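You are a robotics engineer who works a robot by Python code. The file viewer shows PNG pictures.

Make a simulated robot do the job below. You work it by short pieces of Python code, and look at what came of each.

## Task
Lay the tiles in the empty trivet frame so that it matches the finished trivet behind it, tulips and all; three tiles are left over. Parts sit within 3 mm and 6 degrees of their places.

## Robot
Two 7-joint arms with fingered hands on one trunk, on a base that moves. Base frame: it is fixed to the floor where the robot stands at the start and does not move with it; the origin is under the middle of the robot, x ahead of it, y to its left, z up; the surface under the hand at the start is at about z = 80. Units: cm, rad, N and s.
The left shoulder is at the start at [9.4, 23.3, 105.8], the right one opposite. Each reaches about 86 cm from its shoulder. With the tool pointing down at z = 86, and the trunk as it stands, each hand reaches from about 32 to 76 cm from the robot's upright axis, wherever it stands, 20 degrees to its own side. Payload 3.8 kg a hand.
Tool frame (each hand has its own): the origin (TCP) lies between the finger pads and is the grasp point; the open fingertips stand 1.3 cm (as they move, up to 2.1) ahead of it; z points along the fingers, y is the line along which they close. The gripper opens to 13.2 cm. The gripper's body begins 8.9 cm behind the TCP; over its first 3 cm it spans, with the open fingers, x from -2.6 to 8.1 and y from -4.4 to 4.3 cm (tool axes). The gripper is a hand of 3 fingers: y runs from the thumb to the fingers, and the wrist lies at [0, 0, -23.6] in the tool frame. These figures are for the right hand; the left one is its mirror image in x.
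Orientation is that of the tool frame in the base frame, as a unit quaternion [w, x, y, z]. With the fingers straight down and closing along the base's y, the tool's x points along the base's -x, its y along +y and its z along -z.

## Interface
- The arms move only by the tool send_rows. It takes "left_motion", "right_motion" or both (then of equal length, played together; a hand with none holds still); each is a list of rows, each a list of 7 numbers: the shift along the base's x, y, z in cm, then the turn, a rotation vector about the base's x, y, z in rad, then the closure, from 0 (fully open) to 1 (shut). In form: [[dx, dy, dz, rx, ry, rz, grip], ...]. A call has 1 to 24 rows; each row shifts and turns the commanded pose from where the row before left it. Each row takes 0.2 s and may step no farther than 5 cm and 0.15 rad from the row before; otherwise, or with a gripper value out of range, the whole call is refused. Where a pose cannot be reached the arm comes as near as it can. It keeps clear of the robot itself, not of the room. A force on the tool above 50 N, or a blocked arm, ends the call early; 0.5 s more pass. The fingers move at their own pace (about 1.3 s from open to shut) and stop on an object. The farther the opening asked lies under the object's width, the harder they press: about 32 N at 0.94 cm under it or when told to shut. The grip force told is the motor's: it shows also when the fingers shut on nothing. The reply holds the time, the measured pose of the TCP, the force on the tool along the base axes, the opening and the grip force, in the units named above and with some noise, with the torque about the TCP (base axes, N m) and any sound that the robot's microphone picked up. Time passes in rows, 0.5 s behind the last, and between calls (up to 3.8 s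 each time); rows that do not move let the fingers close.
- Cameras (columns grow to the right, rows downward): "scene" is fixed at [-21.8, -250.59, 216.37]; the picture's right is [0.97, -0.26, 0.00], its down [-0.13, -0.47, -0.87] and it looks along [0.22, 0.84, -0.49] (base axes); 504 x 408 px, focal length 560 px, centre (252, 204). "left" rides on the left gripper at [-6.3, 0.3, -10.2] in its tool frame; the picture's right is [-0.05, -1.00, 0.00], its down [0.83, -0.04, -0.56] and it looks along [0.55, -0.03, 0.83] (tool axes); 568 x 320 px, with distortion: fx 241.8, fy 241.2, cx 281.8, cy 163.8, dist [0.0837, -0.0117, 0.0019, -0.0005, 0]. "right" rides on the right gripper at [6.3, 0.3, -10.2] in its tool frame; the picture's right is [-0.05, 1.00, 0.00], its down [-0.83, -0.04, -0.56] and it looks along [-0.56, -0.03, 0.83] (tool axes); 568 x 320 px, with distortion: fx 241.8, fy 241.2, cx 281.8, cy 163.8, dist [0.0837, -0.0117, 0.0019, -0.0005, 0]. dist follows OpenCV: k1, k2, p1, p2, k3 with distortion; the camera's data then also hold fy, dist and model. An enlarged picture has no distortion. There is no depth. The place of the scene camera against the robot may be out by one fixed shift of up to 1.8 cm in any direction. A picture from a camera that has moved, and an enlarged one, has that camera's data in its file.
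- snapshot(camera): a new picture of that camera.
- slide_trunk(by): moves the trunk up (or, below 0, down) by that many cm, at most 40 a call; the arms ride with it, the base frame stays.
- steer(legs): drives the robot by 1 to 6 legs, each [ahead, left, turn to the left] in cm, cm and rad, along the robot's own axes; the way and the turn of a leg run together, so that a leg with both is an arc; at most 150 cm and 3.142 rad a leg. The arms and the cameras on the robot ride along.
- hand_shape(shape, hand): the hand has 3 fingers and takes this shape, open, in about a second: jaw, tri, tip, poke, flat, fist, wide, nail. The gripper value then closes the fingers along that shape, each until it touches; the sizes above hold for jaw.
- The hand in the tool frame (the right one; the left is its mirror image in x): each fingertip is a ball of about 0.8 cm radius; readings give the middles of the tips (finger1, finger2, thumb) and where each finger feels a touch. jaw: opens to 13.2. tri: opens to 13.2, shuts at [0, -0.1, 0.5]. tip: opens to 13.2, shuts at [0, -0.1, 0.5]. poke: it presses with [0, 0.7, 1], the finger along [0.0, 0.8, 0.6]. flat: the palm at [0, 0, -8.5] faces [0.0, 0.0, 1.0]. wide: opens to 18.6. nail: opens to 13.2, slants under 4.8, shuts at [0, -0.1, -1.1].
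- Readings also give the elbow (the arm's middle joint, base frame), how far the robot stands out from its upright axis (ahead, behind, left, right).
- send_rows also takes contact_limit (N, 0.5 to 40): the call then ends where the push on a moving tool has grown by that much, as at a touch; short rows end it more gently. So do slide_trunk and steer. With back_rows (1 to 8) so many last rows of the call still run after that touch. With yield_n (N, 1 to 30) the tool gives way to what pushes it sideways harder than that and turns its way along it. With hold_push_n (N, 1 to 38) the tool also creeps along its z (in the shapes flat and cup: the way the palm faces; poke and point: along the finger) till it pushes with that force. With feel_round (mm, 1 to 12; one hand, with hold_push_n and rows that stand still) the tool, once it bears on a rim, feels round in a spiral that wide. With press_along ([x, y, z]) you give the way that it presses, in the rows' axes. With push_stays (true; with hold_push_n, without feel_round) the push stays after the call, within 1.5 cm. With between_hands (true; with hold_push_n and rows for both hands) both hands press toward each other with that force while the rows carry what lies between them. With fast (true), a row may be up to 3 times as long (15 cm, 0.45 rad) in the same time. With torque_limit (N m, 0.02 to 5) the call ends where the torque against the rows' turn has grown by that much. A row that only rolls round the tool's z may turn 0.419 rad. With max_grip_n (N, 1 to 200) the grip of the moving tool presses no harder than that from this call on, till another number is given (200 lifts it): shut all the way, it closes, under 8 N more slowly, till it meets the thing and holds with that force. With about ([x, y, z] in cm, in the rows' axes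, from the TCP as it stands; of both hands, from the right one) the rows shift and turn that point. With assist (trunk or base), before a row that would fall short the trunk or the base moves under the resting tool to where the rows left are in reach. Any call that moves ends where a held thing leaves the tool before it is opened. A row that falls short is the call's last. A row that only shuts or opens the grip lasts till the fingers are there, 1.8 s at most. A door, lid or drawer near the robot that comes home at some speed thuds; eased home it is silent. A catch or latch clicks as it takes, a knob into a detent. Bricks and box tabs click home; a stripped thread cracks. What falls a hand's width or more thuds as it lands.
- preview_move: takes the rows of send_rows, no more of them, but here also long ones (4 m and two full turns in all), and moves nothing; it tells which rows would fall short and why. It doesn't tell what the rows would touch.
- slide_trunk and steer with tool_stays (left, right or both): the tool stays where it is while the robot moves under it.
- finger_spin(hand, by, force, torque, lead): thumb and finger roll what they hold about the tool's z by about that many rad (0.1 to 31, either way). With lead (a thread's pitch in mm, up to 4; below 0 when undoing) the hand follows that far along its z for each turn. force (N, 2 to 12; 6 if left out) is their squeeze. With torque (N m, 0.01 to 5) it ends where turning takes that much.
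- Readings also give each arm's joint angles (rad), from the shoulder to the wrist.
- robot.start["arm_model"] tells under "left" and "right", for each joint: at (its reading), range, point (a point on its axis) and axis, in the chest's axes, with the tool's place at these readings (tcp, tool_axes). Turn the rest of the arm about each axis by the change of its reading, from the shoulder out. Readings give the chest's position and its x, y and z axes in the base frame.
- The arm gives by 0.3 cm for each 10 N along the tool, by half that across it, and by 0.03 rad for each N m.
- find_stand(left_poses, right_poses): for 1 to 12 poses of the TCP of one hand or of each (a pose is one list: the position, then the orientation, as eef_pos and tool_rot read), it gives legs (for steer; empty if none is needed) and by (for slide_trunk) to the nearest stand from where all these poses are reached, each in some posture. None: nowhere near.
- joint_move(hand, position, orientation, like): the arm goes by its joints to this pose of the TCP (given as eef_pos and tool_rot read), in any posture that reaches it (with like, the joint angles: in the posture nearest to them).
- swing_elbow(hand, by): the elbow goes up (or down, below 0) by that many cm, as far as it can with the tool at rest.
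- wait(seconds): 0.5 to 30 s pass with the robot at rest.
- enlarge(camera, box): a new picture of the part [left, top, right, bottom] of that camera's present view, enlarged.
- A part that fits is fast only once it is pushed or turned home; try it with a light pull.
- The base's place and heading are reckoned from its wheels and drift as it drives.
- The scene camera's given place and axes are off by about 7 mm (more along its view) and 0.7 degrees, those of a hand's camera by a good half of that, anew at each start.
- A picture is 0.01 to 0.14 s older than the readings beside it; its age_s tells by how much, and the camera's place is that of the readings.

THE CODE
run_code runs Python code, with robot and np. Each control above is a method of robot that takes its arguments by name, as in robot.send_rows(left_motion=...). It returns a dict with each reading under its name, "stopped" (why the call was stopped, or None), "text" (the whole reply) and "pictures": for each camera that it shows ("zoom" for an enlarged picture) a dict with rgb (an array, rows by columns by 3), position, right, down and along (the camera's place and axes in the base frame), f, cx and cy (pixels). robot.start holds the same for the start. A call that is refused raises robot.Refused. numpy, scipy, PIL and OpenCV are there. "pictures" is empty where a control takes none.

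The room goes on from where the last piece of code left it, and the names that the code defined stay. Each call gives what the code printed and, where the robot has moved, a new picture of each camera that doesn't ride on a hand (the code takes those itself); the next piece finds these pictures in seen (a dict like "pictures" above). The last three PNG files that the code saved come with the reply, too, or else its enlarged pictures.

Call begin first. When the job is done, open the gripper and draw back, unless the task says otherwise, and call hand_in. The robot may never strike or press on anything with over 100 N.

Request:
begin()

```text
The code runs in /workdir/runs/start0.
clock: 0.0
left_eef_pos: [43.82, 0.71, 100.78]
left_tool_rot: [0.001, 0.0, 1.0, -0.001]
left_ft_force: [-0.1, 0.3, 0.7]
left_ft_torque: [-0.01, 0.01, 0.01]
left_finger_gap: 13.19
left_grasp_force: 0.1
left_shape: jaw
left_fingertips: [[-1.21, 7.42, 0.44], [1.25, 7.41, 0.49], [0.04, -7.52, 0.32]]
left_joint angles: [2.182, 0.716, -0.948, 1.705, -1.319, 1.95, -0.016]
left_elbow: [40.75, 28.09, 112.69]
right_eef_pos: [33.72, -28.13, 105.93]
right_tool_rot: [-0.001, 0.0, 1.0, -0.001]
right_ft_force: [0.1, -0.2, 0.3]
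right_ft_torque: [0.04, 0.0, 0.0]
right_finger_gap: 13.18
right_grasp_force: 0.2
right_shape: jaw
right_fingertips: [[1.22, 7.49, 0.48], [-1.25, 7.41, 0.55], [-0.04, -7.54, 0.42]]
right_joint angles: [0.672, 2.279, 0.398, 2.068, 2.417, -1.655, -0.756]
right_elbow: [12.17, -48.38, 124.93]
trunk travel left (down, up): [-35.0, 13.2]
robot x, y, heading: [-0.1, -0.36, -0.004]
stands out: [52.7, 28.0, 34.6, 56.2]
chest position: [4.76, 0.03, 104.96]
chest axes: [[0.874, 0.0, -0.4859], [0.0, 1.0, 0.0], [0.4859, 0.0, 0.874]]
at 0 s; pictures: scene
```

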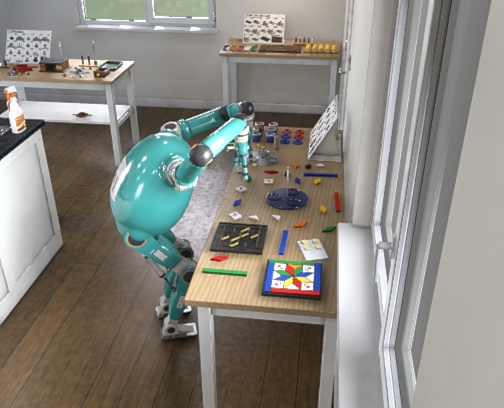

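```python
from PIL import Image
import json
def save(p,name):
    Image.fromarray(np.asarray(p['rgb']).astype(np.uint8)).save(name)
print({k:(v if k not in('pictures','arm_model','text') else '..') for k,v in robot.start.items()})
print(robot.start['arm_model'])
r=robot.enlarge(camera='scene',box=[180,100,360,320]); save(r['pictures']['zoom'],'z.png'); print(r['pictures']['zoom']['rgb'].shape)
for c in ['left','right']:
    r=robot.snapshot(camera=c); p=r['pictures'][c]; save(p,c+'.png'); print({k:v for k,v in p.items() if k!='rgb'})
```

```text
{'stopped': None, 'text': '..', 'clock': 0.0, 'left_eef_pos': [43.82, 0.71, 100.78], 'left_tool_rot': [0.001, 0.0, 1.0, -0.001], 'left_ft_force': [-0.1, 0.3, 0.7], 'left_ft_torque': [-0.01, 0.01, 0.01], 'left_finger_gap': 13.19, 'left_grasp_force': 0.1, 'left_shape': 'jaw', 'left_fingertips': [[-1.21, 7.42, 0.44], [1.25, 7.41, 0.49], [0.04, -7.52, 0.32]], 'left_joint angles': [2.182, 0.716, -0.948, 1.705, -1.319, 1.95, -0.016], 'left_elbow': [40.75, 28.09, 112.69], 'right_eef_pos': [33.72, -28.13, 105.93], 'right_tool_rot': [-0.001, 0.0, 1.0, -0.001], 'right_ft_force': [0.1, -0.2, 0.3], 'right_ft_torque': [0.04, 0.0, 0.0], 'right_finger_gap': 13.18, 'right_grasp_force': 0.2, 'right_shape': 'jaw', 'right_fingertips': [[1.22, 7.49, 0.48], [-1.25, 7.41, 0.55], [-0.04, -7.54, 0.42]], 'right_joint angles': [0.672, 2.279, 0.398, 2.068, 2.417, -1.655, -0.756], 'right_elbow': [12.17, -48.38, 124.93], 'trunk travel left (down, up)': [-35.0, 13.2], 'robot x, y, heading': [-0.1, -0.36, -0.004], 'stands out': [52.7, 28.0, 34.6, 56.2], 'chest position': [4.76, 0.03, 104.96], 'chest axes': [[0.874, 0.0, -0.4859], [0.0, 1.0, 0.0], [0.4859, 0.0, 0.874]], 'pictures': '..', 'arm_model': '..'}
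{'left': {'at': [2.18253, 0.71558, -0.94736, 1.70484, -1.32017, 1.94918, -0.01623], 'range': [[-1.15192, 2.96706], [-0.40143, 2.56563], [-2.56563, 2.56563], [0.03491, 2.51327], [-2.86234, 2.86234], [-2.00713, 2.00713], [-3.00197, 3.00197]], 'point': [[2.0, 17.39, 0.0], [3.67, 23.34, 3.07], [10.91, 25.57, 9.08], [27.62, 28.09, 24.33], [28.2, 19.56, 29.46], [24.84, 0.76, 36.14], [27.51, 0.76, 31.34]], 'axis': [[0.0, -0.9553, -0.2955], [-0.5743, -0.2419, 0.7821], [-0.749, -0.2304, -0.6212], [0.6592, -0.3539, -0.6635], [0.1664, 0.9291, -0.3303], [0.8739, 0.0162, 0.4858], [-0.4859, 0.0001, 0.874]], 'slides': [False, False, False, False, False, False, False], 'tcp': [36.32, 0.75, 15.49], 'tool_axes': [[-0.874, 0.0, -0.4859], [0.0, 1.0, -0.0001], [0.4859, -0.0001, -0.874]]}, 'right': {'at': [0.67282, 2.2794, 0.39846, 2.06787, 2.41815, -1.65387, -0.75608], 'range': [[-1.15192, 2.96706], [-0.40143, 2.56563], [-2.56563, 2.56563], [0.03491, 2.51327], [-2.86234, 2.86234], [-2.00713, 2.00713], [-3.00197, 3.00197]], 'point': [[2.0, -17.39, 0.0], [3.27, -24.16, 0.42], [0.88, -31.75, 5.92], [-3.24, -48.28, 21.02], [2.12, -42.85, 27.44], [13.39, -28.18, 35.64], [16.07, -28.18, 30.83]], 'axis': [[0.0, -0.9553, 0.2955], [-0.7821, -0.1842, -0.5953], [-0.2476, -0.7848, 0.5681], [-0.8305, 0.474, 0.2927], [0.5567, 0.7252, 0.4052], [0.6358, -0.6859, 0.354], [0.4865, 0.0001, -0.8737]], 'slides': [False, False, False, False, False, False, False], 'tcp': [24.89, -28.17, 14.99], 'tool_axes': [[-0.8737, -0.0003, -0.4865], [-0.0003, 1.0, 0.0], [0.4865, 0.0001, -0.8737]]}}
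(408, 504, 3)
{'position': array([ 50.36,   0.96, 111.04]), 'right': array([ 5.240e-02, -9.986e-01, -6.000e-04]), 'down': array([-0.8305, -0.044 ,  0.5553]), 'along': array([-0.5545, -0.0285, -0.8317]), 'f': 241.8, 'cx': 281.8, 'cy': 163.8, 'fy': 241.2, 'dist': array([ 0.0837, -0.0117,  0.0019, -0.0005,  0.    ]), 'model': 'radial', 'age_s': 0.045}
{'position': array([ 27.27, -27.89, 116.05]), 'right': array([ 0.0532,  0.9986, -0.0015]), 'down': array([ 0.83  , -0.0433,  0.5561]), 'along': array([ 0.5551, -0.0309, -0.8311]), 'f': 241.8, 'cx': 281.8, 'cy': 163.8, 'fy': 241.2, 'dist': array([ 0.0837, -0.0117,  0.0019, -0.0005,  0.    ]), 'model': 'radial', 'age_s': 0.038}
at 0 s; pictures: z.png, left.png, right.png
```

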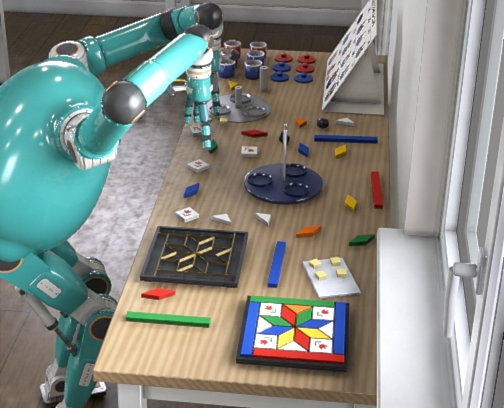

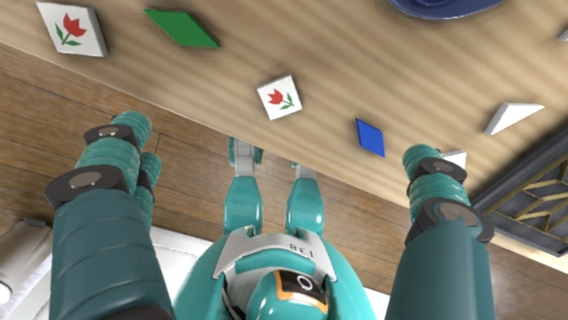

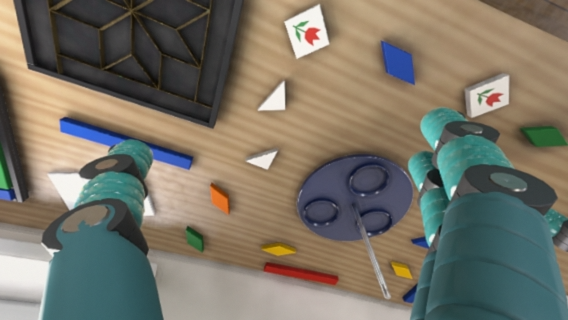

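```python
r=robot.enlarge(camera='scene',box=[250,235,340,308]); save(r['pictures']['zoom'],'z1.png')
r=robot.enlarge(camera='scene',box=[195,205,295,286]); save(r['pictures']['zoom'],'z2.png')
r=robot.enlarge(camera='scene',box=[225,130,350,231]); save(r['pictures']['zoom'],'z3.png')
print({k:v for k,v in robot.start['pictures']['scene'].items() if k!='rgb'})
print({k:v for k,v in r['pictures']['zoom'].items() if k!='rgb'})
```

```text
{'position': array([ -21.8 , -250.59,  216.37]), 'right': array([ 0.9666, -0.2565,  0.    ]), 'down': array([-0.1253, -0.4723, -0.8725]), 'along': array([ 0.2238,  0.8433, -0.4887]), 'f': 560.5, 'cx': 252.0, 'cy': 204.0, 'age_s': 0.046}
{'position': array([ -21.8 , -250.59,  216.37]), 'right': array([ 0.9666, -0.2565,  0.    ]), 'down': array([-0.1253, -0.4723, -0.8725]), 'along': array([ 0.2238,  0.8433, -0.4887]), 'f': 2259.9, 'cx': 108.9, 'cy': 298.8, 'age_s': 0.046}
at 0 s; pictures: z1.png, z2.png, z3.png
```

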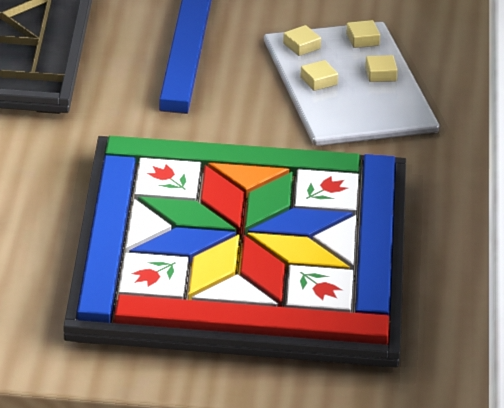

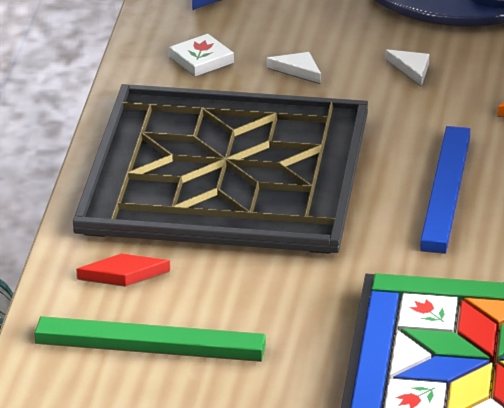

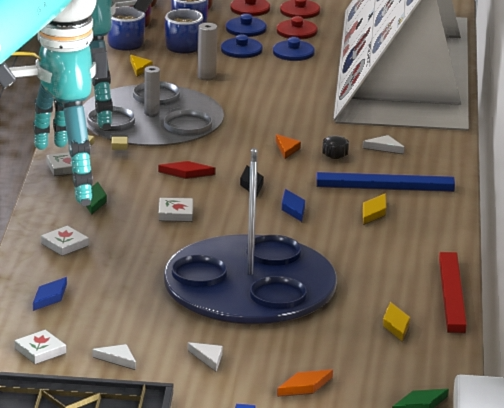

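```python
import cv2
from scipy.spatial.transform import Rotation as Rot
def proj(p,P):
    P=np.asarray(P,float); d=P-p['position']
    x=d@p['right']; y=d@p['down']; z=d@p['along']
    z=np.where(z<1e-3,np.nan,z)
    x=x/z;y=y/z
    if 'dist' in p and p.get('dist') is not None:
        k1,k2,p1,p2,k3=p['dist']; r2=x*x+y*y
        r2=np.where(r2>3,np.nan,r2)
        f=1+k1*r2+k2*r2*r2+k3*r2**3
        x,y=x*f+2*p1*x*y+p2*(r2+2*x*x), y*f+p1*(r2+2*y*y)+2*p2*x*y
    return np.stack([p['cx']+p['f']*x,p['cy']+p.get('fy',p['f'])*y],-1)
def ray(p,uv):
    uv=np.asarray(uv,float)
    xd=(uv[...,0]-p['cx'])/p['f']; yd=(uv[...,1]-p['cy'])/p.get('fy',p['f'])
    x,y=xd.copy(),yd.copy()
    if p.get('dist') is not None:
        k1,k2,p1,p2,k3=p['dist']
        for i in range(20):
            r2=x*x+y*y; f=1+k1*r2+k2*r2*r2+k3*r2**3
            x,y=(xd-2*p1*x*y-p2*(r2+2*x*x))/f,(yd-p1*(r2+2*y*y)-2*p2*x*y)/f
    return np.asarray(x)[...,None]*p['right']+np.asarray(y)[...,None]*p['down']+p['along']
def back(p,uv,z):
    d=ray(p,uv); t=(z-p['position'][2])/d[...,2]
    return p['position']+d*np.asarray(t)[...,None]
def ortho(p,x0,x1,y0,y1,z,s,grid=5):
    # image: up = +x, left = +y
    H=int(round((x1-x0)*s)); W=int(round((y1-y0)*s))
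    X=x1-(np.arange(H)+.5)/s; Y=y1-(np.arange(W)+.5)/s
    XX,YY=np.meshgrid(X,Y,indexing='ij')
    uv=proj(p,np.stack([XX,YY,np.full_like(XX,z)],-1))
    uv=np.nan_to_num(uv,nan=-10).astype(np.float32)
    im=cv2.remap(np.asarray(p['rgb']).astype(np.uint8),uv[...,0]-.5,uv[...,1]-.5,cv2.INTER_CUBIC)
    if grid:
        im=np.ascontiguousarray(im)
        for x in np.arange(np.ceil(x0/grid)*grid,x1,grid):
            v=int((x1-x)*s); cv2.line(im,(0,v),(8,v),(255,255,0),1); cv2.putText(im,'%g'%x,(10,v+4),0,.4,(255,255,0),1)
            for y in np.arange(np.ceil(y0/grid)*grid,y1,grid):
                cv2.circle(im,(int((y1-y)*s),v),1,(255,0,255),-1)
        for y in np.arange(np.ceil(y0/grid)*grid,y1,grid):
            u=int((y1-y)*s); cv2.line(im,(u,0),(u,8),(255,255,0),1); cv2.putText(im,'%g'%y,(u-10,20),0,.4,(255,255,0),1)
    return im
def sv(im,n): Image.fromarray(im).save(n)
r=robot.enlarge(camera='scene',box=[180,140,380,302]); 
r=robot.enlarge(camera='scene',box=[160,110,410,312]); p=r['pictures']['zoom']
sv(ortho(p,0,110,-110,60,80,7,10),'o.png')
pr=robot.snapshot(camera='right')['pictures']['right']
sv(ortho(pr,0,110,-110,60,80,7,10),'o2.png')
```

```text
at 0 s; pictures: o.png, o2.png
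```

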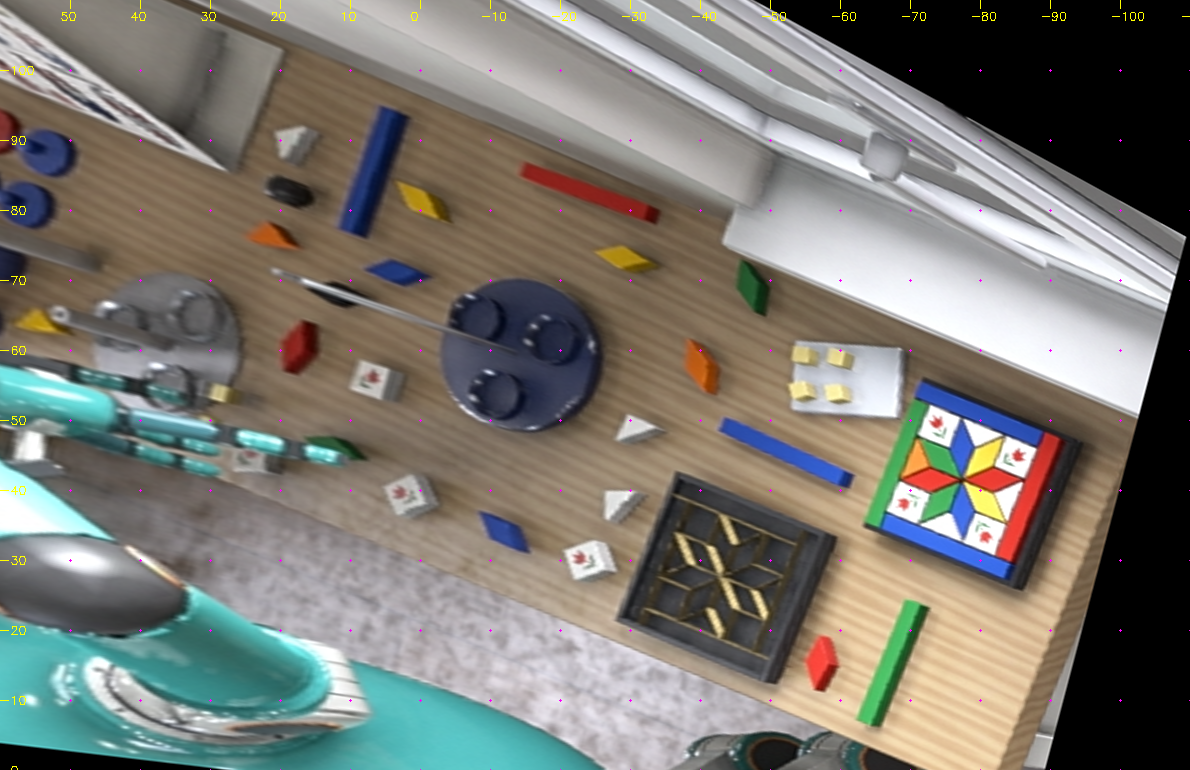

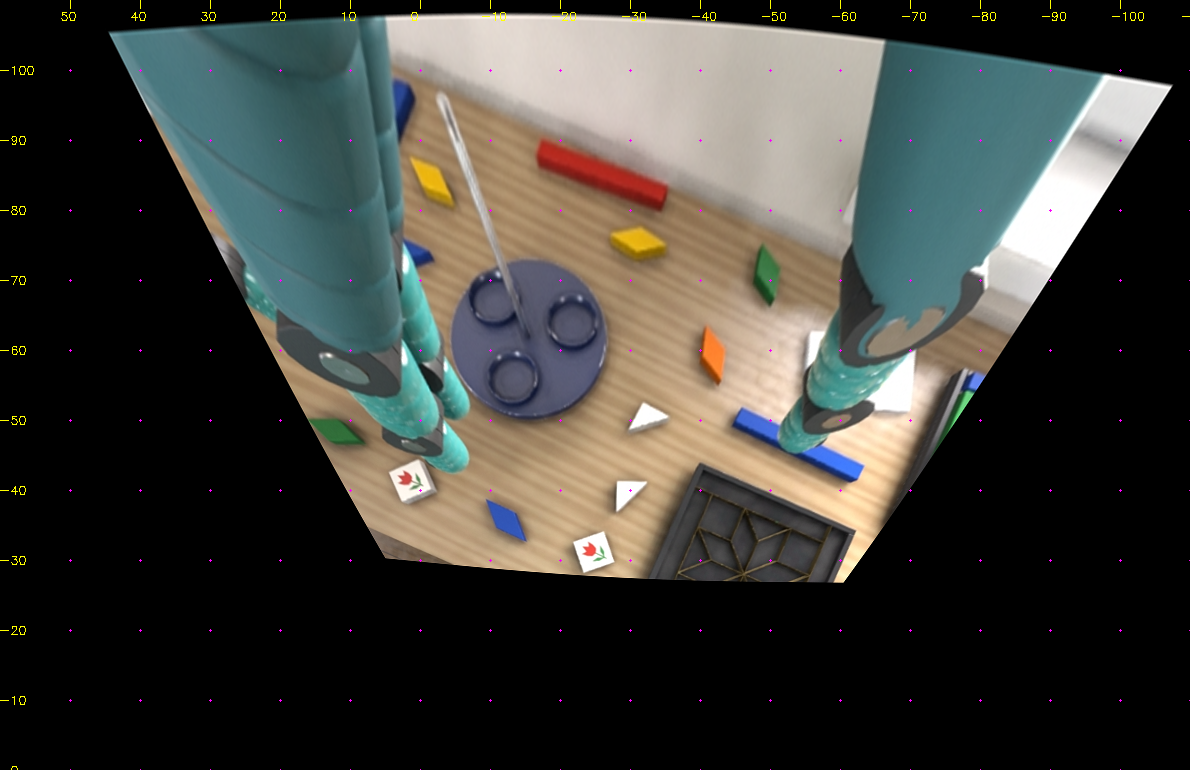

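```python
import time, os
print(os.cpu_count())
S={'r':robot.start}
def upd(r):
    if 'right_eef_pos' in r: S['r']=r
    return r
def q2R(q): return Rot.from_quat([q[1],q[2],q[3],q[0]])
def R2q(R): x,y,z,w=R.as_quat(); return [float(w),float(x),float(y),float(z)]
def pose(h='right',r=None):
    r=r or S['r']; return np.array(r[h+'_eef_pos'],float),q2R(r[h+'_tool_rot'])
R0=q2R([0,0,1,0])
def Rd(yaw): return Rot.from_rotvec([0,0,np.radians(yaw)])*R0
def yawof(R):
    y=R.apply([0,1,0]); return np.degrees(np.arctan2(-y[0],y[1]))
def brief(r,h='right'):
    p,R=pose(h,r)
    print('t=%.0f'%r['clock'],h,'pos',p,'yaw %.1f'%yawof(R),'z',np.round(R.apply([0,0,1]),3),'F',r[h+'_ft_force'],'gap',r[h+'_finger_gap'],'gf',r[h+'_grasp_force'],'STOP:' if r['stopped'] else '',r['stopped'] or '')
r=robot.preview_move(left_motion=[[0,0,8,0,0,0,0],[-8,30,0,0,0,0,0]]); print(r['text'])
r=upd(robot.send_rows(left_motion=[[0,0,4,0,0,0,0]]*2+[[-1,3.75,0,0,0,0,0]]*8)); print(r['text']); print(r['pictures'].keys())
```

```text
2
every row is in reach
left fingertips at the last pose, as now bent (base frame): [[37.1, 38.2, 108.3], [34.7, 38.2, 108.3], [35.9, 23.3, 108.4]]
clock: 2.6
left_eef_pos: [35.81, 31.38, 108.6]
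left_tool_rot: [0.001, 0.0, 1.0, -0.001]
left_ft_force: [-0.4, -0.4, -0.2]
left_ft_torque: [0.0, 0.0, -0.01]
left_finger_gap: 13.19
left_grasp_force: 0.1
left_shape: jaw
left_fingertips: [[-1.21, 7.42, 0.44], [1.25, 7.41, 0.49], [0.04, -7.52, 0.32]]
left_joint angles: [2.508, 1.752, -1.241, 2.023, -0.927, 2.011, -0.592]
left_elbow: [19.12, 51.74, 118.01]
right_eef_pos: [33.75, -28.16, 105.91]
right_tool_rot: [-0.001, 0.0, 1.0, -0.001]
right_ft_force: [0.1, -0.1, 0.5]
right_ft_torque: [0.02, -0.02, -0.03]
right_finger_gap: 13.18
right_grasp_force: 0.0
right_shape: jaw
right_fingertips: [[1.22, 7.49, 0.48], [-1.25, 7.41, 0.55], [-0.04, -7.54, 0.42]]
right_joint angles: [0.672, 2.279, 0.398, 2.068, 2.417, -1.653, -0.756]
right_elbow: [12.0, -48.4, 125.11]
left joints allow a turn about the tool's z of: [2.269, -3.665]
trunk travel left (down, up): [-35.0, 13.2]
robot x, y, heading: [-0.1, -0.37, -0.004]
stands out: [44.5, 28.0, 58.6, 56.2]
chest position: [4.79, 0.0, 104.99]
chest axes: [[0.8741, 0.0001, -0.4857], [0.0, 1.0, 0.0002], [0.4857, -0.0002, 0.8741]]
dict_keys([])
at 3 s; pictures: scene
```

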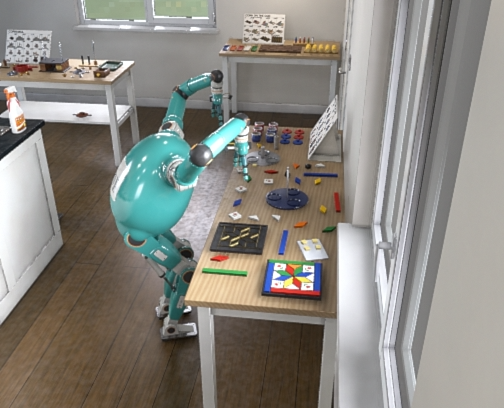

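```python
r=upd(robot.steer(legs=[[0,0,-0.385]])); print(r['text'])
pr=robot.snapshot(camera='right')['pictures']['right']; save(pr,'right.png')
```

```text
clock: 4.3
left_eef_pos: [44.68, 16.12, 108.72]
left_tool_rot: [0.0, 0.184, 0.983, 0.0]
left_ft_force: [-0.2, 0.0, 0.1]
left_ft_torque: [0.0, -0.01, -0.01]
left_finger_gap: 13.19
left_grasp_force: 0.1
left_shape: jaw
left_fingertips: [[-1.21, 7.42, 0.44], [1.25, 7.41, 0.49], [0.04, -7.52, 0.32]]
left_joint angles: [2.508, 1.751, -1.241, 2.023, -0.927, 2.011, -0.59]
left_elbow: [36.55, 41.35, 118.14]
right_eef_pos: [21.19, -38.51, 105.97]
right_tool_rot: [0.001, 0.184, 0.983, -0.001]
right_ft_force: [0.5, -0.2, 0.2]
right_ft_torque: [0.02, 0.0, -0.03]
right_finger_gap: 13.18
right_grasp_force: 0.0
right_shape: jaw
right_fingertips: [[1.22, 7.49, 0.48], [-1.25, 7.41, 0.55], [-0.04, -7.54, 0.42]]
right_joint angles: [0.672, 2.279, 0.398, 2.068, 2.417, -1.653, -0.756]
right_elbow: [-6.2, -49.31, 124.88]
trunk travel left (down, up): [-35.0, 13.1]
robot x, y, heading: [0.08, 0.14, -0.372]
stands out: [44.5, 28.0, 58.6, 56.2]
chest position: [4.41, -1.69, 104.87]
chest axes: [[0.815, -0.3165, -0.4854], [0.362, 0.9322, -0.0001], [0.4525, -0.1756, 0.8743]]
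at 4 s; pictures: scene, right.png
```

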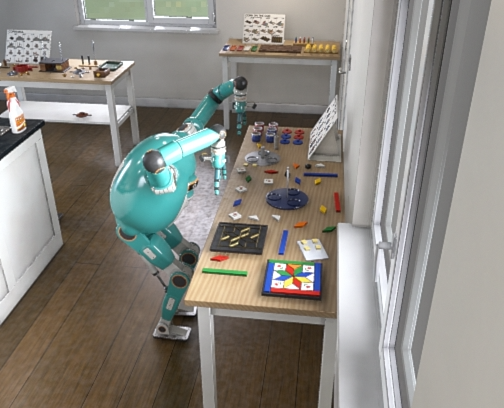

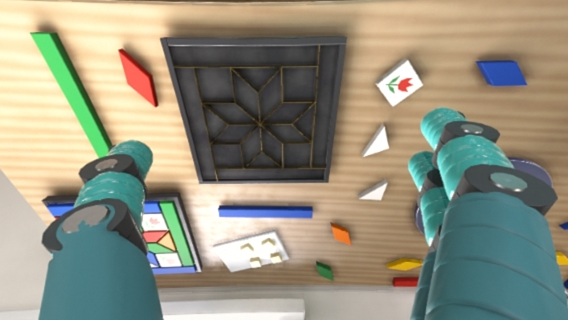

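```python
G={'right':0.0,'left':0.0}
def mkrows(p0,Ra,p1,Rb,g,step=4.0,rstep=0.13,nmin=1):
    d=np.asarray(p1,float)-p0; rv=(Rb*Ra.inv()).as_rotvec()
    n=int(max(nmin,np.ceil(np.linalg.norm(d)/step),np.ceil(np.linalg.norm(rv)/rstep)))
    return [[*map(float,d/n),*map(float,rv/n),float(g)] for i in range(n)]
def send(rows,h='right',**kw):
    r=None
    for i in range(0,len(rows),24):
        r=upd(robot.send_rows(**{h+'_motion':rows[i:i+24]},**kw))
        G[h]=rows[i:i+24][-1][6]
        if r['stopped']: break
    return r
def goto(p=None,R=None,g=None,h='right',step=4.0,rstep=0.13,quiet=False,check=True,**kw):
    p0,Ra=pose(h)
    p=p0 if p is None else np.asarray(p,float); R=Ra if R is None else (Rd(R) if np.isscalar(R) else R)
    g=G[h] if g is None else g
    rows=mkrows(p0,Ra,p,R,g,step,rstep)
    if check:
        pv=robot.preview_move(**{h+'_motion':rows if len(rows)<=24 else mkrows(p0,Ra,p,R,g,1e3,1e3,24)})['text']
        if not pv.startswith('every row is in reach'):
            raise RuntimeError('PREVIEW: '+pv)
    r=send(rows,h,**kw)
    if not quiet or r['stopped']: brief(r,h)
    return r
def snap(h='right'):
    r=robot.snapshot(camera=h); p=dict(r['pictures'][h]); 
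    p['keys']=list(r.keys())
    if h+'_eef_pos' in r: upd(r)
    p['tp'],p['tR']=pose(h); return p
def zoom(box,h='right'):
    r=robot.enlarge(camera=h,box=[int(b) for b in box]); p=dict(r['pictures']['zoom'])
    if h+'_eef_pos' in r: upd(r)
    if h!='scene': p['tp'],p['tR']=pose(h)
    return p
TY=-21.3
r=goto([27,-44.5,96],TY)
p=snap(); save(p,'right.png'); print(p['keys'])
z=zoom([134,0,434,170]); save(z,'z.png'); print(z['rgb'].shape,{k:v for k,v in z.items() if k!='rgb'})
```

```text
t=6 right pos [ 27.12 -44.46  96.18] yaw -21.2 z [-0.    -0.002 -1.   ] F [0.0, 0.0, -0.4] gap 13.18 gf 0.1  
['stopped', 'text', 'taken', 'pictures']
(319, 568, 3) {'position': array([ 21.26, -41.81, 106.34]), 'right': array([4.095e-01, 9.123e-01, 9.000e-04]), 'down': array([ 0.7588, -0.3411,  0.5549]), 'along': array([ 0.5065, -0.2265, -0.8319]), 'f': 466.0, 'cx': 279.8, 'cy': 307.0, 'age_s': 0.021, 'tp': array([ 27.12, -44.46,  96.18]), 'tR': Rotation.from_matrix(array([[-9.32297885e-01,  3.61691193e-01, -3.67946280e-04],
                            [ 3.61691193e-01,  9.32295885e-01, -1.96571301e-03],
                            [-3.67946280e-04, -1.96571301e-03, -9.99998000e-01]]))}
at 6 s; pictures: scene, right.png, z.png
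```

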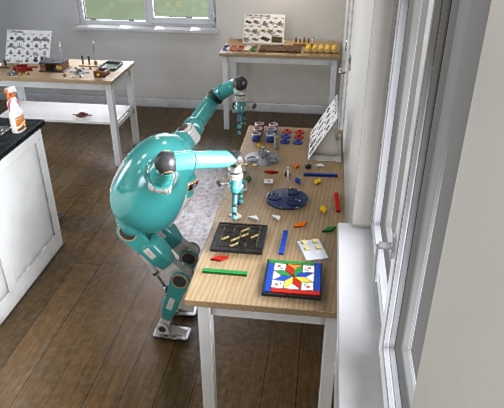

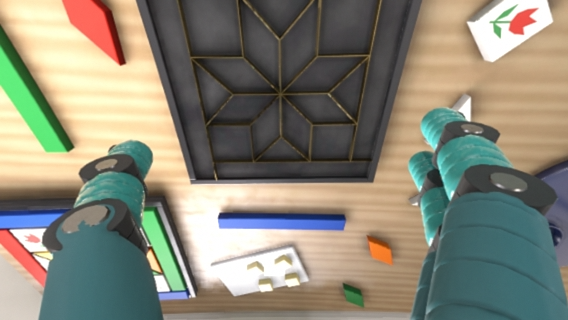

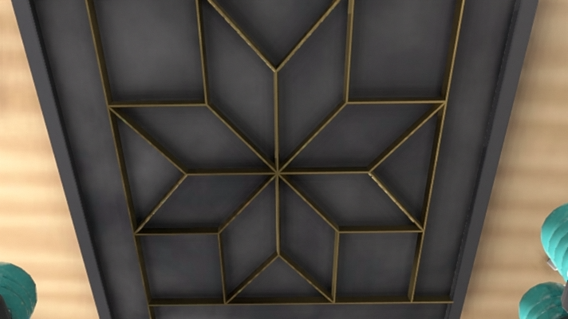

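```python
RT=Rot.from_rotvec([0,0,np.radians(TY)])
def toT(p): return RT.inv().apply(p)
def frT(p): return RT.apply(p)
CAL={'right':np.zeros(6),'left':np.zeros(6)}
def cor(p,c):
    q=dict(p); M=np.stack([p['right'],p['down'],p['along']],1)
    U,_,Vt=np.linalg.svd(M); M=U@Vt
    q['position']=p['position']+M@c[:3]; M=M@Rot.from_rotvec(c[3:6]).as_matrix()
    q['right'],q['down'],q['along']=M[:,0],M[:,1],M[:,2]; return q
def shots(P,h='right',mag=3.0,margin=6):
    """zoom pictures covering base-frame points P"""
    p=snap(h); uv=proj(cor(p,CAL[h]),P); uv=uv[np.isfinite(uv).all(1)]
    l,t=np.maximum(uv.min(0)-margin,0); rr,b=np.minimum(uv.max(0)+margin,[568,320])
    w,hh=568/mag,320/mag
    nx=max(1,int(np.ceil((rr-l)/(w*.9)))); ny=max(1,int(np.ceil((b-t)/(hh*.9))))
    out=[]
    for i in range(nx):
        for j in range(ny):
            cx=l+(rr-l)*(i+.5)/nx; cy=t+(b-t)*(j+.5)/ny
            x0=int(np.clip(cx-w/2,0,568-w)); y0=int(np.clip(cy-hh/2,0,320-hh))
            out.append(zoom([x0,y0,x0+round(w),y0+round(hh)],h))
    return {'raw':p,'z':out,'h':h}
def gridT(c,w,hgt,z,s,yaw=0):
    H=int(round(hgt*s)); W=int(round(w*s))
    a=hgt/2-(np.arange(H)+.5)/s; b=w/2-(np.arange(W)+.5)/s
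    A,B=np.meshgrid(a,b,indexing='ij'); cs,sn=np.cos(np.radians(yaw)),np.sin(np.radians(yaw))
    P=np.stack([c[0]+cs*A-sn*B,c[1]+sn*A+cs*B,np.full_like(A,z)],-1)
    return P@RT.as_matrix().T
def sample(sh,P,cal=None):
    cal=CAL[sh['h']] if cal is None else cal
    out=np.zeros(P.shape[:-1]+(3,),np.float32); wt=np.zeros(P.shape[:-1],np.float32)
    for k,p in enumerate([sh['raw']]+sh['z']):
        uv=np.nan_to_num(proj(cor(p,cal),P),nan=-100).astype(np.float32); H,W=p['rgb'].shape[:2]
        w=np.clip(np.minimum(np.minimum(uv[...,0]-1,W-1-uv[...,0]),np.minimum(uv[...,1]-1,H-1-uv[...,1])),0,20)*(1e-3 if k==0 else 1)
        im=cv2.remap(np.asarray(p['rgb']).astype(np.uint8),uv[...,0]-.5,uv[...,1]-.5,cv2.INTER_CUBIC)
        out+=im*w[...,None]; wt+=w
    return (out/np.maximum(wt,1e-9)[...,None]).clip(0,255).astype(np.uint8)
def top(sh,c,w,hgt,z,s,yaw=0,grid=0,cal=None):
    im=np.ascontiguousarray(sample(sh,gridT(c,w,hgt,z,s,yaw),cal))
    if grid and yaw==0:
        x1=c[0]+hgt/2;y1=c[1]+w/2
        for x in np.arange(np.ceil((x1-hgt)/grid)*grid,x1,grid):
            v=int((x1-x)*s); cv2.putText(im,'%g'%x,(2,v+4),0,.4,(255,255,0),1)
            for y in np.arange(np.ceil((y1-w)/grid)*grid,y1,grid): cv2.circle(im,(int((y1-y)*s),v),1,(255,0,255),-1)
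        for y in np.arange(np.ceil((y1-w)/grid)*grid,y1,grid): cv2.putText(im,'%g'%y,(int((y1-y)*s)-10,12),0,.4,(255,255,0),1)
    return im
def look(c,w,z,mag=3.0,h='right',hgt=None):
    return shots(gridT(c,w,hgt or w,z,1).reshape(-1,3),h,mag)
def gT(u,v,z,yaw=None,**kw):
    return goto(frT([u,v,z]),None if yaw is None else (TY+yaw if np.isscalar(yaw) else yaw),**kw)
def pT(h='right'):
    p,R=pose(h); return toT(p),(yawof(R)-TY+180)%360-180
print(pT())
gT(36,-31.5,96,0)
t=time.time(); sh=look([42,-31.5],26,81); print(len(sh['z']),time.time()-t)
sv(top(sh,[42,-31.5],28,28,81,35,grid=2),'o.png')
```

```text
(array([ 41.4176158 , -31.57161861,  96.18      ]), np.float64(0.09586269392860913))
t=7 right pos [ 22.15 -42.3   95.74] yaw -21.2 z [ 0.004 -0.003 -1.   ] F [0.4, 0.6, 0.8] gap 13.18 gf 0.1  
6 3.9629406929016113
at 7 s; pictures: scene, o.png
```

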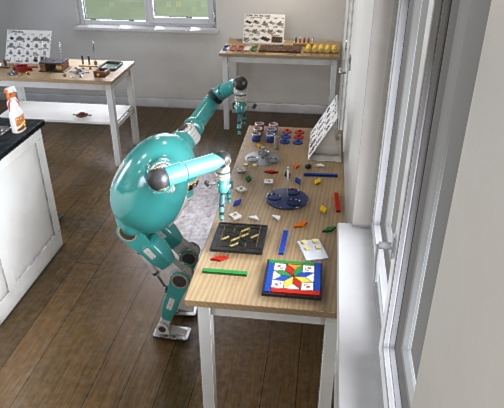

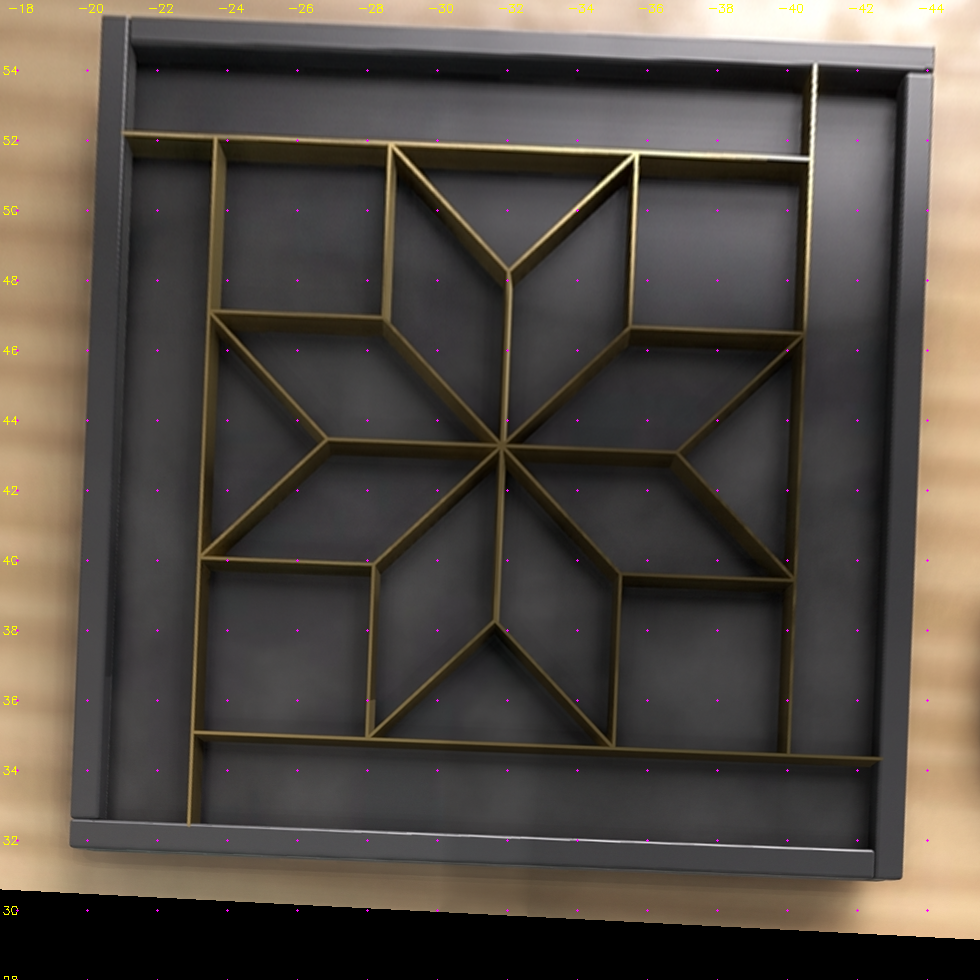

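```python
shF0=sh
gT(52,-52,102,-10)
sh=look([67,-58],28,81.5,mag=4); shM=sh
save(sh['raw'],'right.png')
sv(top(sh,[67,-58],32,32,81.5,30,grid=2),'o.png')
```

```text
t=8 right pos [ 29.49 -67.46 102.24] yaw -31.2 z [-0.004  0.014 -1.   ] F [-1.0, -0.4, -0.2] gap 13.18 gf 0.0
at 8 s; pictures: scene, right.png, o.png
```

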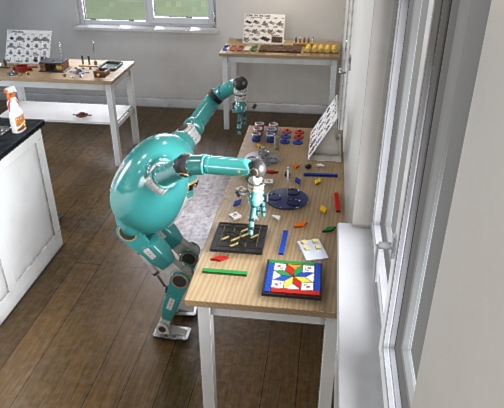

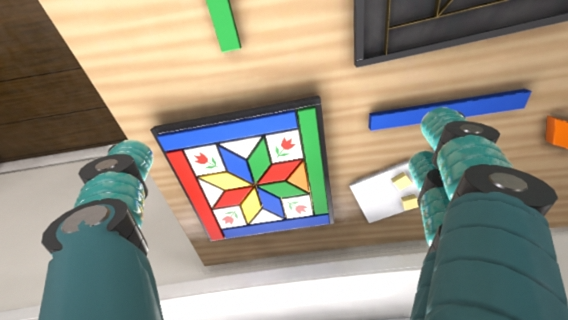

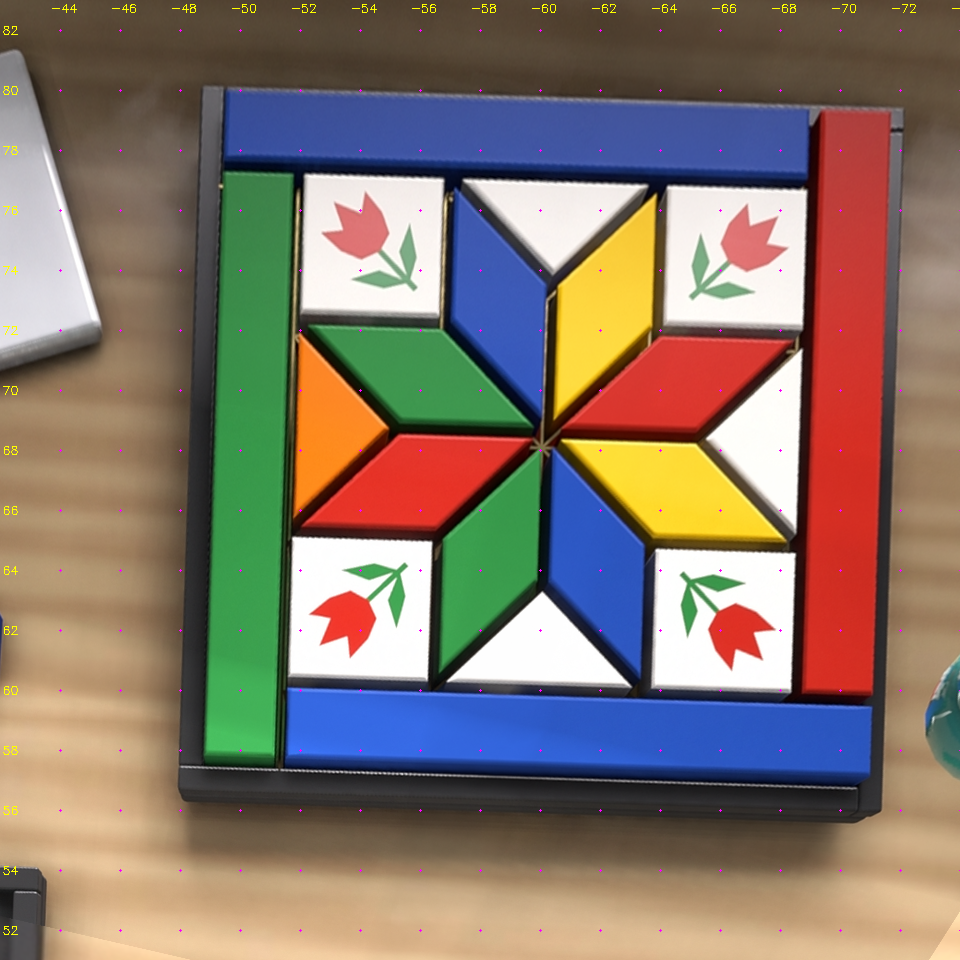

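```python
FC=np.array([43.2,-31.9])
r=gT(38,-32,94,0); print(r['text'])
def settle(h='right'):
    return upd(robot.wait(seconds=0.6))
calv=[]
def calview(yaw,back_,z):
    d=np.array([np.cos(np.radians(yaw)),np.sin(np.radians(yaw))])
    c=FC-back_*d
    gT(c[0],c[1],z,yaw); settle(); 
    print('  ',S['r']['right_joint angles'],pT())
    calv.append(look(FC,22,81,mag=2.5))
for a in [(0,5,92),(45,4,92),(90,4,92)]:
    try: calview(*a)
    except RuntimeError as e: print(a,e)
```

```text
t=10 right pos [ 23.48 -43.94  93.97] yaw -21.8 z [ 0.004 -0.013 -1.   ] F [-0.4, 0.8, -0.3] gap 13.18 gf 0.1  
clock: 10.2
left_eef_pos: [44.68, 16.1, 108.72]
left_tool_rot: [0.0, 0.185, 0.983, 0.0]
left_ft_force: [-0.3, 0.4, -0.6]
left_ft_torque: [-0.01, 0.02, -0.02]
left_finger_gap: 13.19
left_grasp_force: 0.0
left_shape: jaw
left_fingertips: [[-1.21, 7.42, 0.44], [1.25, 7.41, 0.49], [0.04, -7.52, 0.32]]
left_joint angles: [2.51, 1.749, -1.239, 2.021, -0.927, 2.012, -0.59]
left_elbow: [36.6, 41.39, 118.06]
right_eef_pos: [23.48, -43.94, 93.97]
right_tool_rot: [0.003, 0.189, 0.982, -0.006]
right_ft_force: [-0.4, 0.8, -0.3]
right_ft_torque: [-0.01, 0.02, -0.01]
right_finger_gap: 13.18
right_grasp_force: 0.1
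right_shape: jaw
right_fingertips: [[1.22, 7.49, 0.48], [-1.25, 7.41, 0.55], [-0.04, -7.54, 0.42]]
right_joint angles: [0.4, 2.079, 0.361, 2.166, 2.063, -1.482, -0.757]
right_elbow: [-4.68, -53.76, 118.89]
right joints allow a turn about the tool's z of: [4.014, -2.269]
trunk travel left (down, up): [-35.0, 13.1]
robot x, y, heading: [0.08, 0.14, -0.372]
stands out: [44.5, 28.0, 58.6, 59.6]
chest position: [4.37, -1.81, 104.87]
chest axes: [[0.8144, -0.3167, -0.4862], [0.3624, 0.932, -0.0001], [0.4532, -0.1761, 0.8738]]
t=11 right pos [ 23.99 -43.39  91.72] yaw -21.1 z [-0.    0.01 -1.  ] F [0.4, 1.4, 0.1] gap 13.18 gf 0.0  
   [0.323, 2.121, 0.351, 2.171, 2.065, -1.382, -0.78] (array([ 38.20954508, -31.68467714,  91.71      ]), np.float64(0.2075016120873272))
t=13 right pos [ 25.24 -47.05  92.29] yaw 23.7 z [-0.001 -0.004 -1.   ] F [0.1, 0.8, 1.0] gap 13.18 gf 0.0  
   [0.241, 2.094, 0.403, 2.056, 2.03, -1.431, -1.66] (array([ 40.59027504, -34.65260989,  92.29      ]), np.float64(44.84134355099269))
t=16 right pos [ 26.91 -48.99  91.8 ] yaw 68.9 z [ 0.003  0.002 -1.   ] F [-0.6, 0.2, 0.5] gap 13.18 gf 0.0  
   [0.108, 2.143, 0.468, 1.944, 2.051, -1.391, -2.538] (array([ 42.85453929, -35.86277823,  91.79      ]), np.float64(90.20500857592054))
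at 16 s; pictures: scene, 067_zoom.png, 068_zoom.png, 069_zoom.png
```

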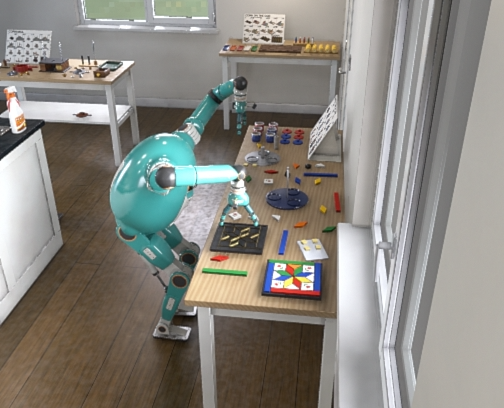

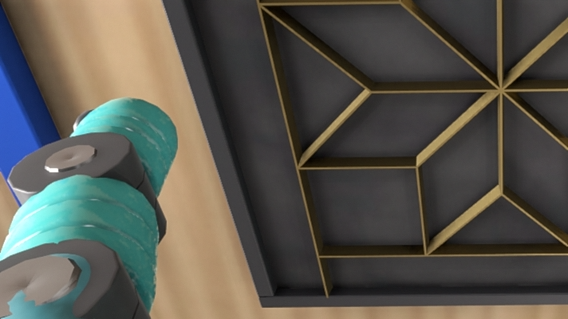

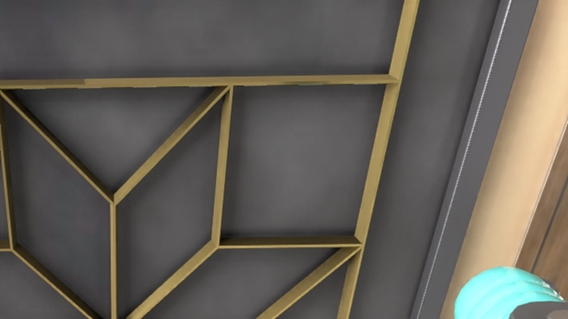

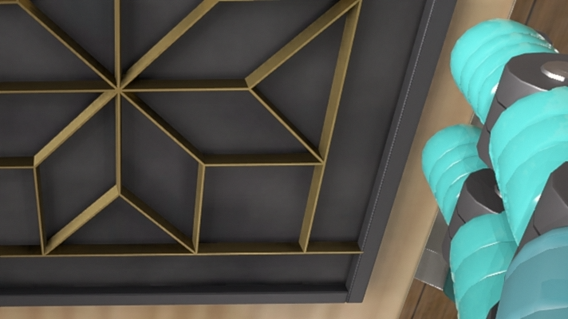

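```python
for a in [(30,8,104),(-45,4,91),(-90,3,90),(-135,4,93),(-180,4,92),(-150,8,102),(-70,8,100),(0,0,87)]:
    try: calview(*a)
    except RuntimeError as e: print(a,e)
sv(np.vstack([np.hstack([top(s,FC,22,22,81,14) for s in calv[i:i+4]]+[np.zeros((308,308*(4-len(calv[i:i+4])),3),np.uint8)]) for i in range(0,len(calv),4)]),'o.png')
```

```text
t=18 right pos [ 20.81 -46.6  103.93] yaw 8.5 z [ 0.002  0.002 -1.   ] F [0.6, 0.3, 0.4] gap 13.18 gf 0.1  
   [0.518, 1.981, 0.56, 1.967, 2.157, -1.885, -1.344] (array([ 36.35121755, -35.86528939, 103.89      ]), np.float64(29.904030829412193))
t=22 right pos [ 27.16 -41.79  91.22] yaw -66.4 z [-0.001  0.003 -1.   ] F [-1.0, -0.3, 0.0] gap 13.18 gf 0.0  
   [0.176, 2.337, 0.387, 2.108, 2.173, -1.196, -0.037] (array([ 40.53727162, -29.038361  ,  91.2       ]), np.float64(-44.87266718291815))
t=24 right pos [ 29.57 -42.52  89.74] yaw -111.8 z [-0.004  0.002 -1.   ] F [-0.6, 0.5, 0.1] gap 13.18 gf 0.0  
   [0.003, 2.388, 0.483, 2.011, 2.171, -1.155, 0.717] (array([ 42.98623501, -28.87780462,  89.74      ]), np.float64(-90.04871943836628))
t=26 right pos [ 32.33 -43.96  93.24] yaw -156.3 z [ 0.  0. -1.] F [0.3, -0.6, 0.0] gap 13.18 gf 0.2  
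   [-0.072, 2.403, 0.613, 1.847, 2.21, -1.276, 1.431] (array([ 46.09373399, -29.222551  ,  93.23      ]), np.float64(-135.04659215418582))
t=29 right pos [ 32.42 -46.74  92.03] yaw 158.8 z [-0.001  0.004 -1.   ] F [-0.4, 1.0, -0.2] gap 13.18 gf 0.1  
   [-0.079, 2.398, 0.534, 1.799, 2.215, -1.241, 2.122] (array([ 47.185844  , -31.74837675,  92.03      ]), np.float64(-179.79174447224045))
t=30 right pos [ 36.31 -44.35 102.08] yaw -171.3 z [-0.002 -0.006 -1.   ] F [0.7, -0.7, 1.1] gap 13.18 gf 0.1  
   [-0.168, 2.491, 0.853, 1.524, 2.265, -1.539, 1.618] (array([ 49.95806311, -28.17743833, 102.08      ]), np.float64(-150.09624917921855))
t=34 right pos [ 29.16 -37.54  99.87] yaw -91.3 z [ 0.     0.003 -1.   ] F [0.7, -0.3, 0.2] gap 13.18 gf 0.1  
   [-0.152, 2.304, 1.054, 1.955, 2.196, -1.546, 0.576] (array([ 40.80046361, -24.42781548,  99.92      ]), np.float64(-70.3209351713315))
t=37 right pos [ 28.51 -45.13  86.96] yaw -21.1 z [ 0.  0. -1.] F [-0.7, 0.3, 0.1] gap 13.18 gf 0.0  
   [-0.417, 2.169, 0.923, 2.004, 1.923, -1.302, -0.796] (array([ 42.93946299, -31.67593121,  86.96      ]), np.float64(0.09586269392860913))
at 37 s; pictures: scene, o.png
```

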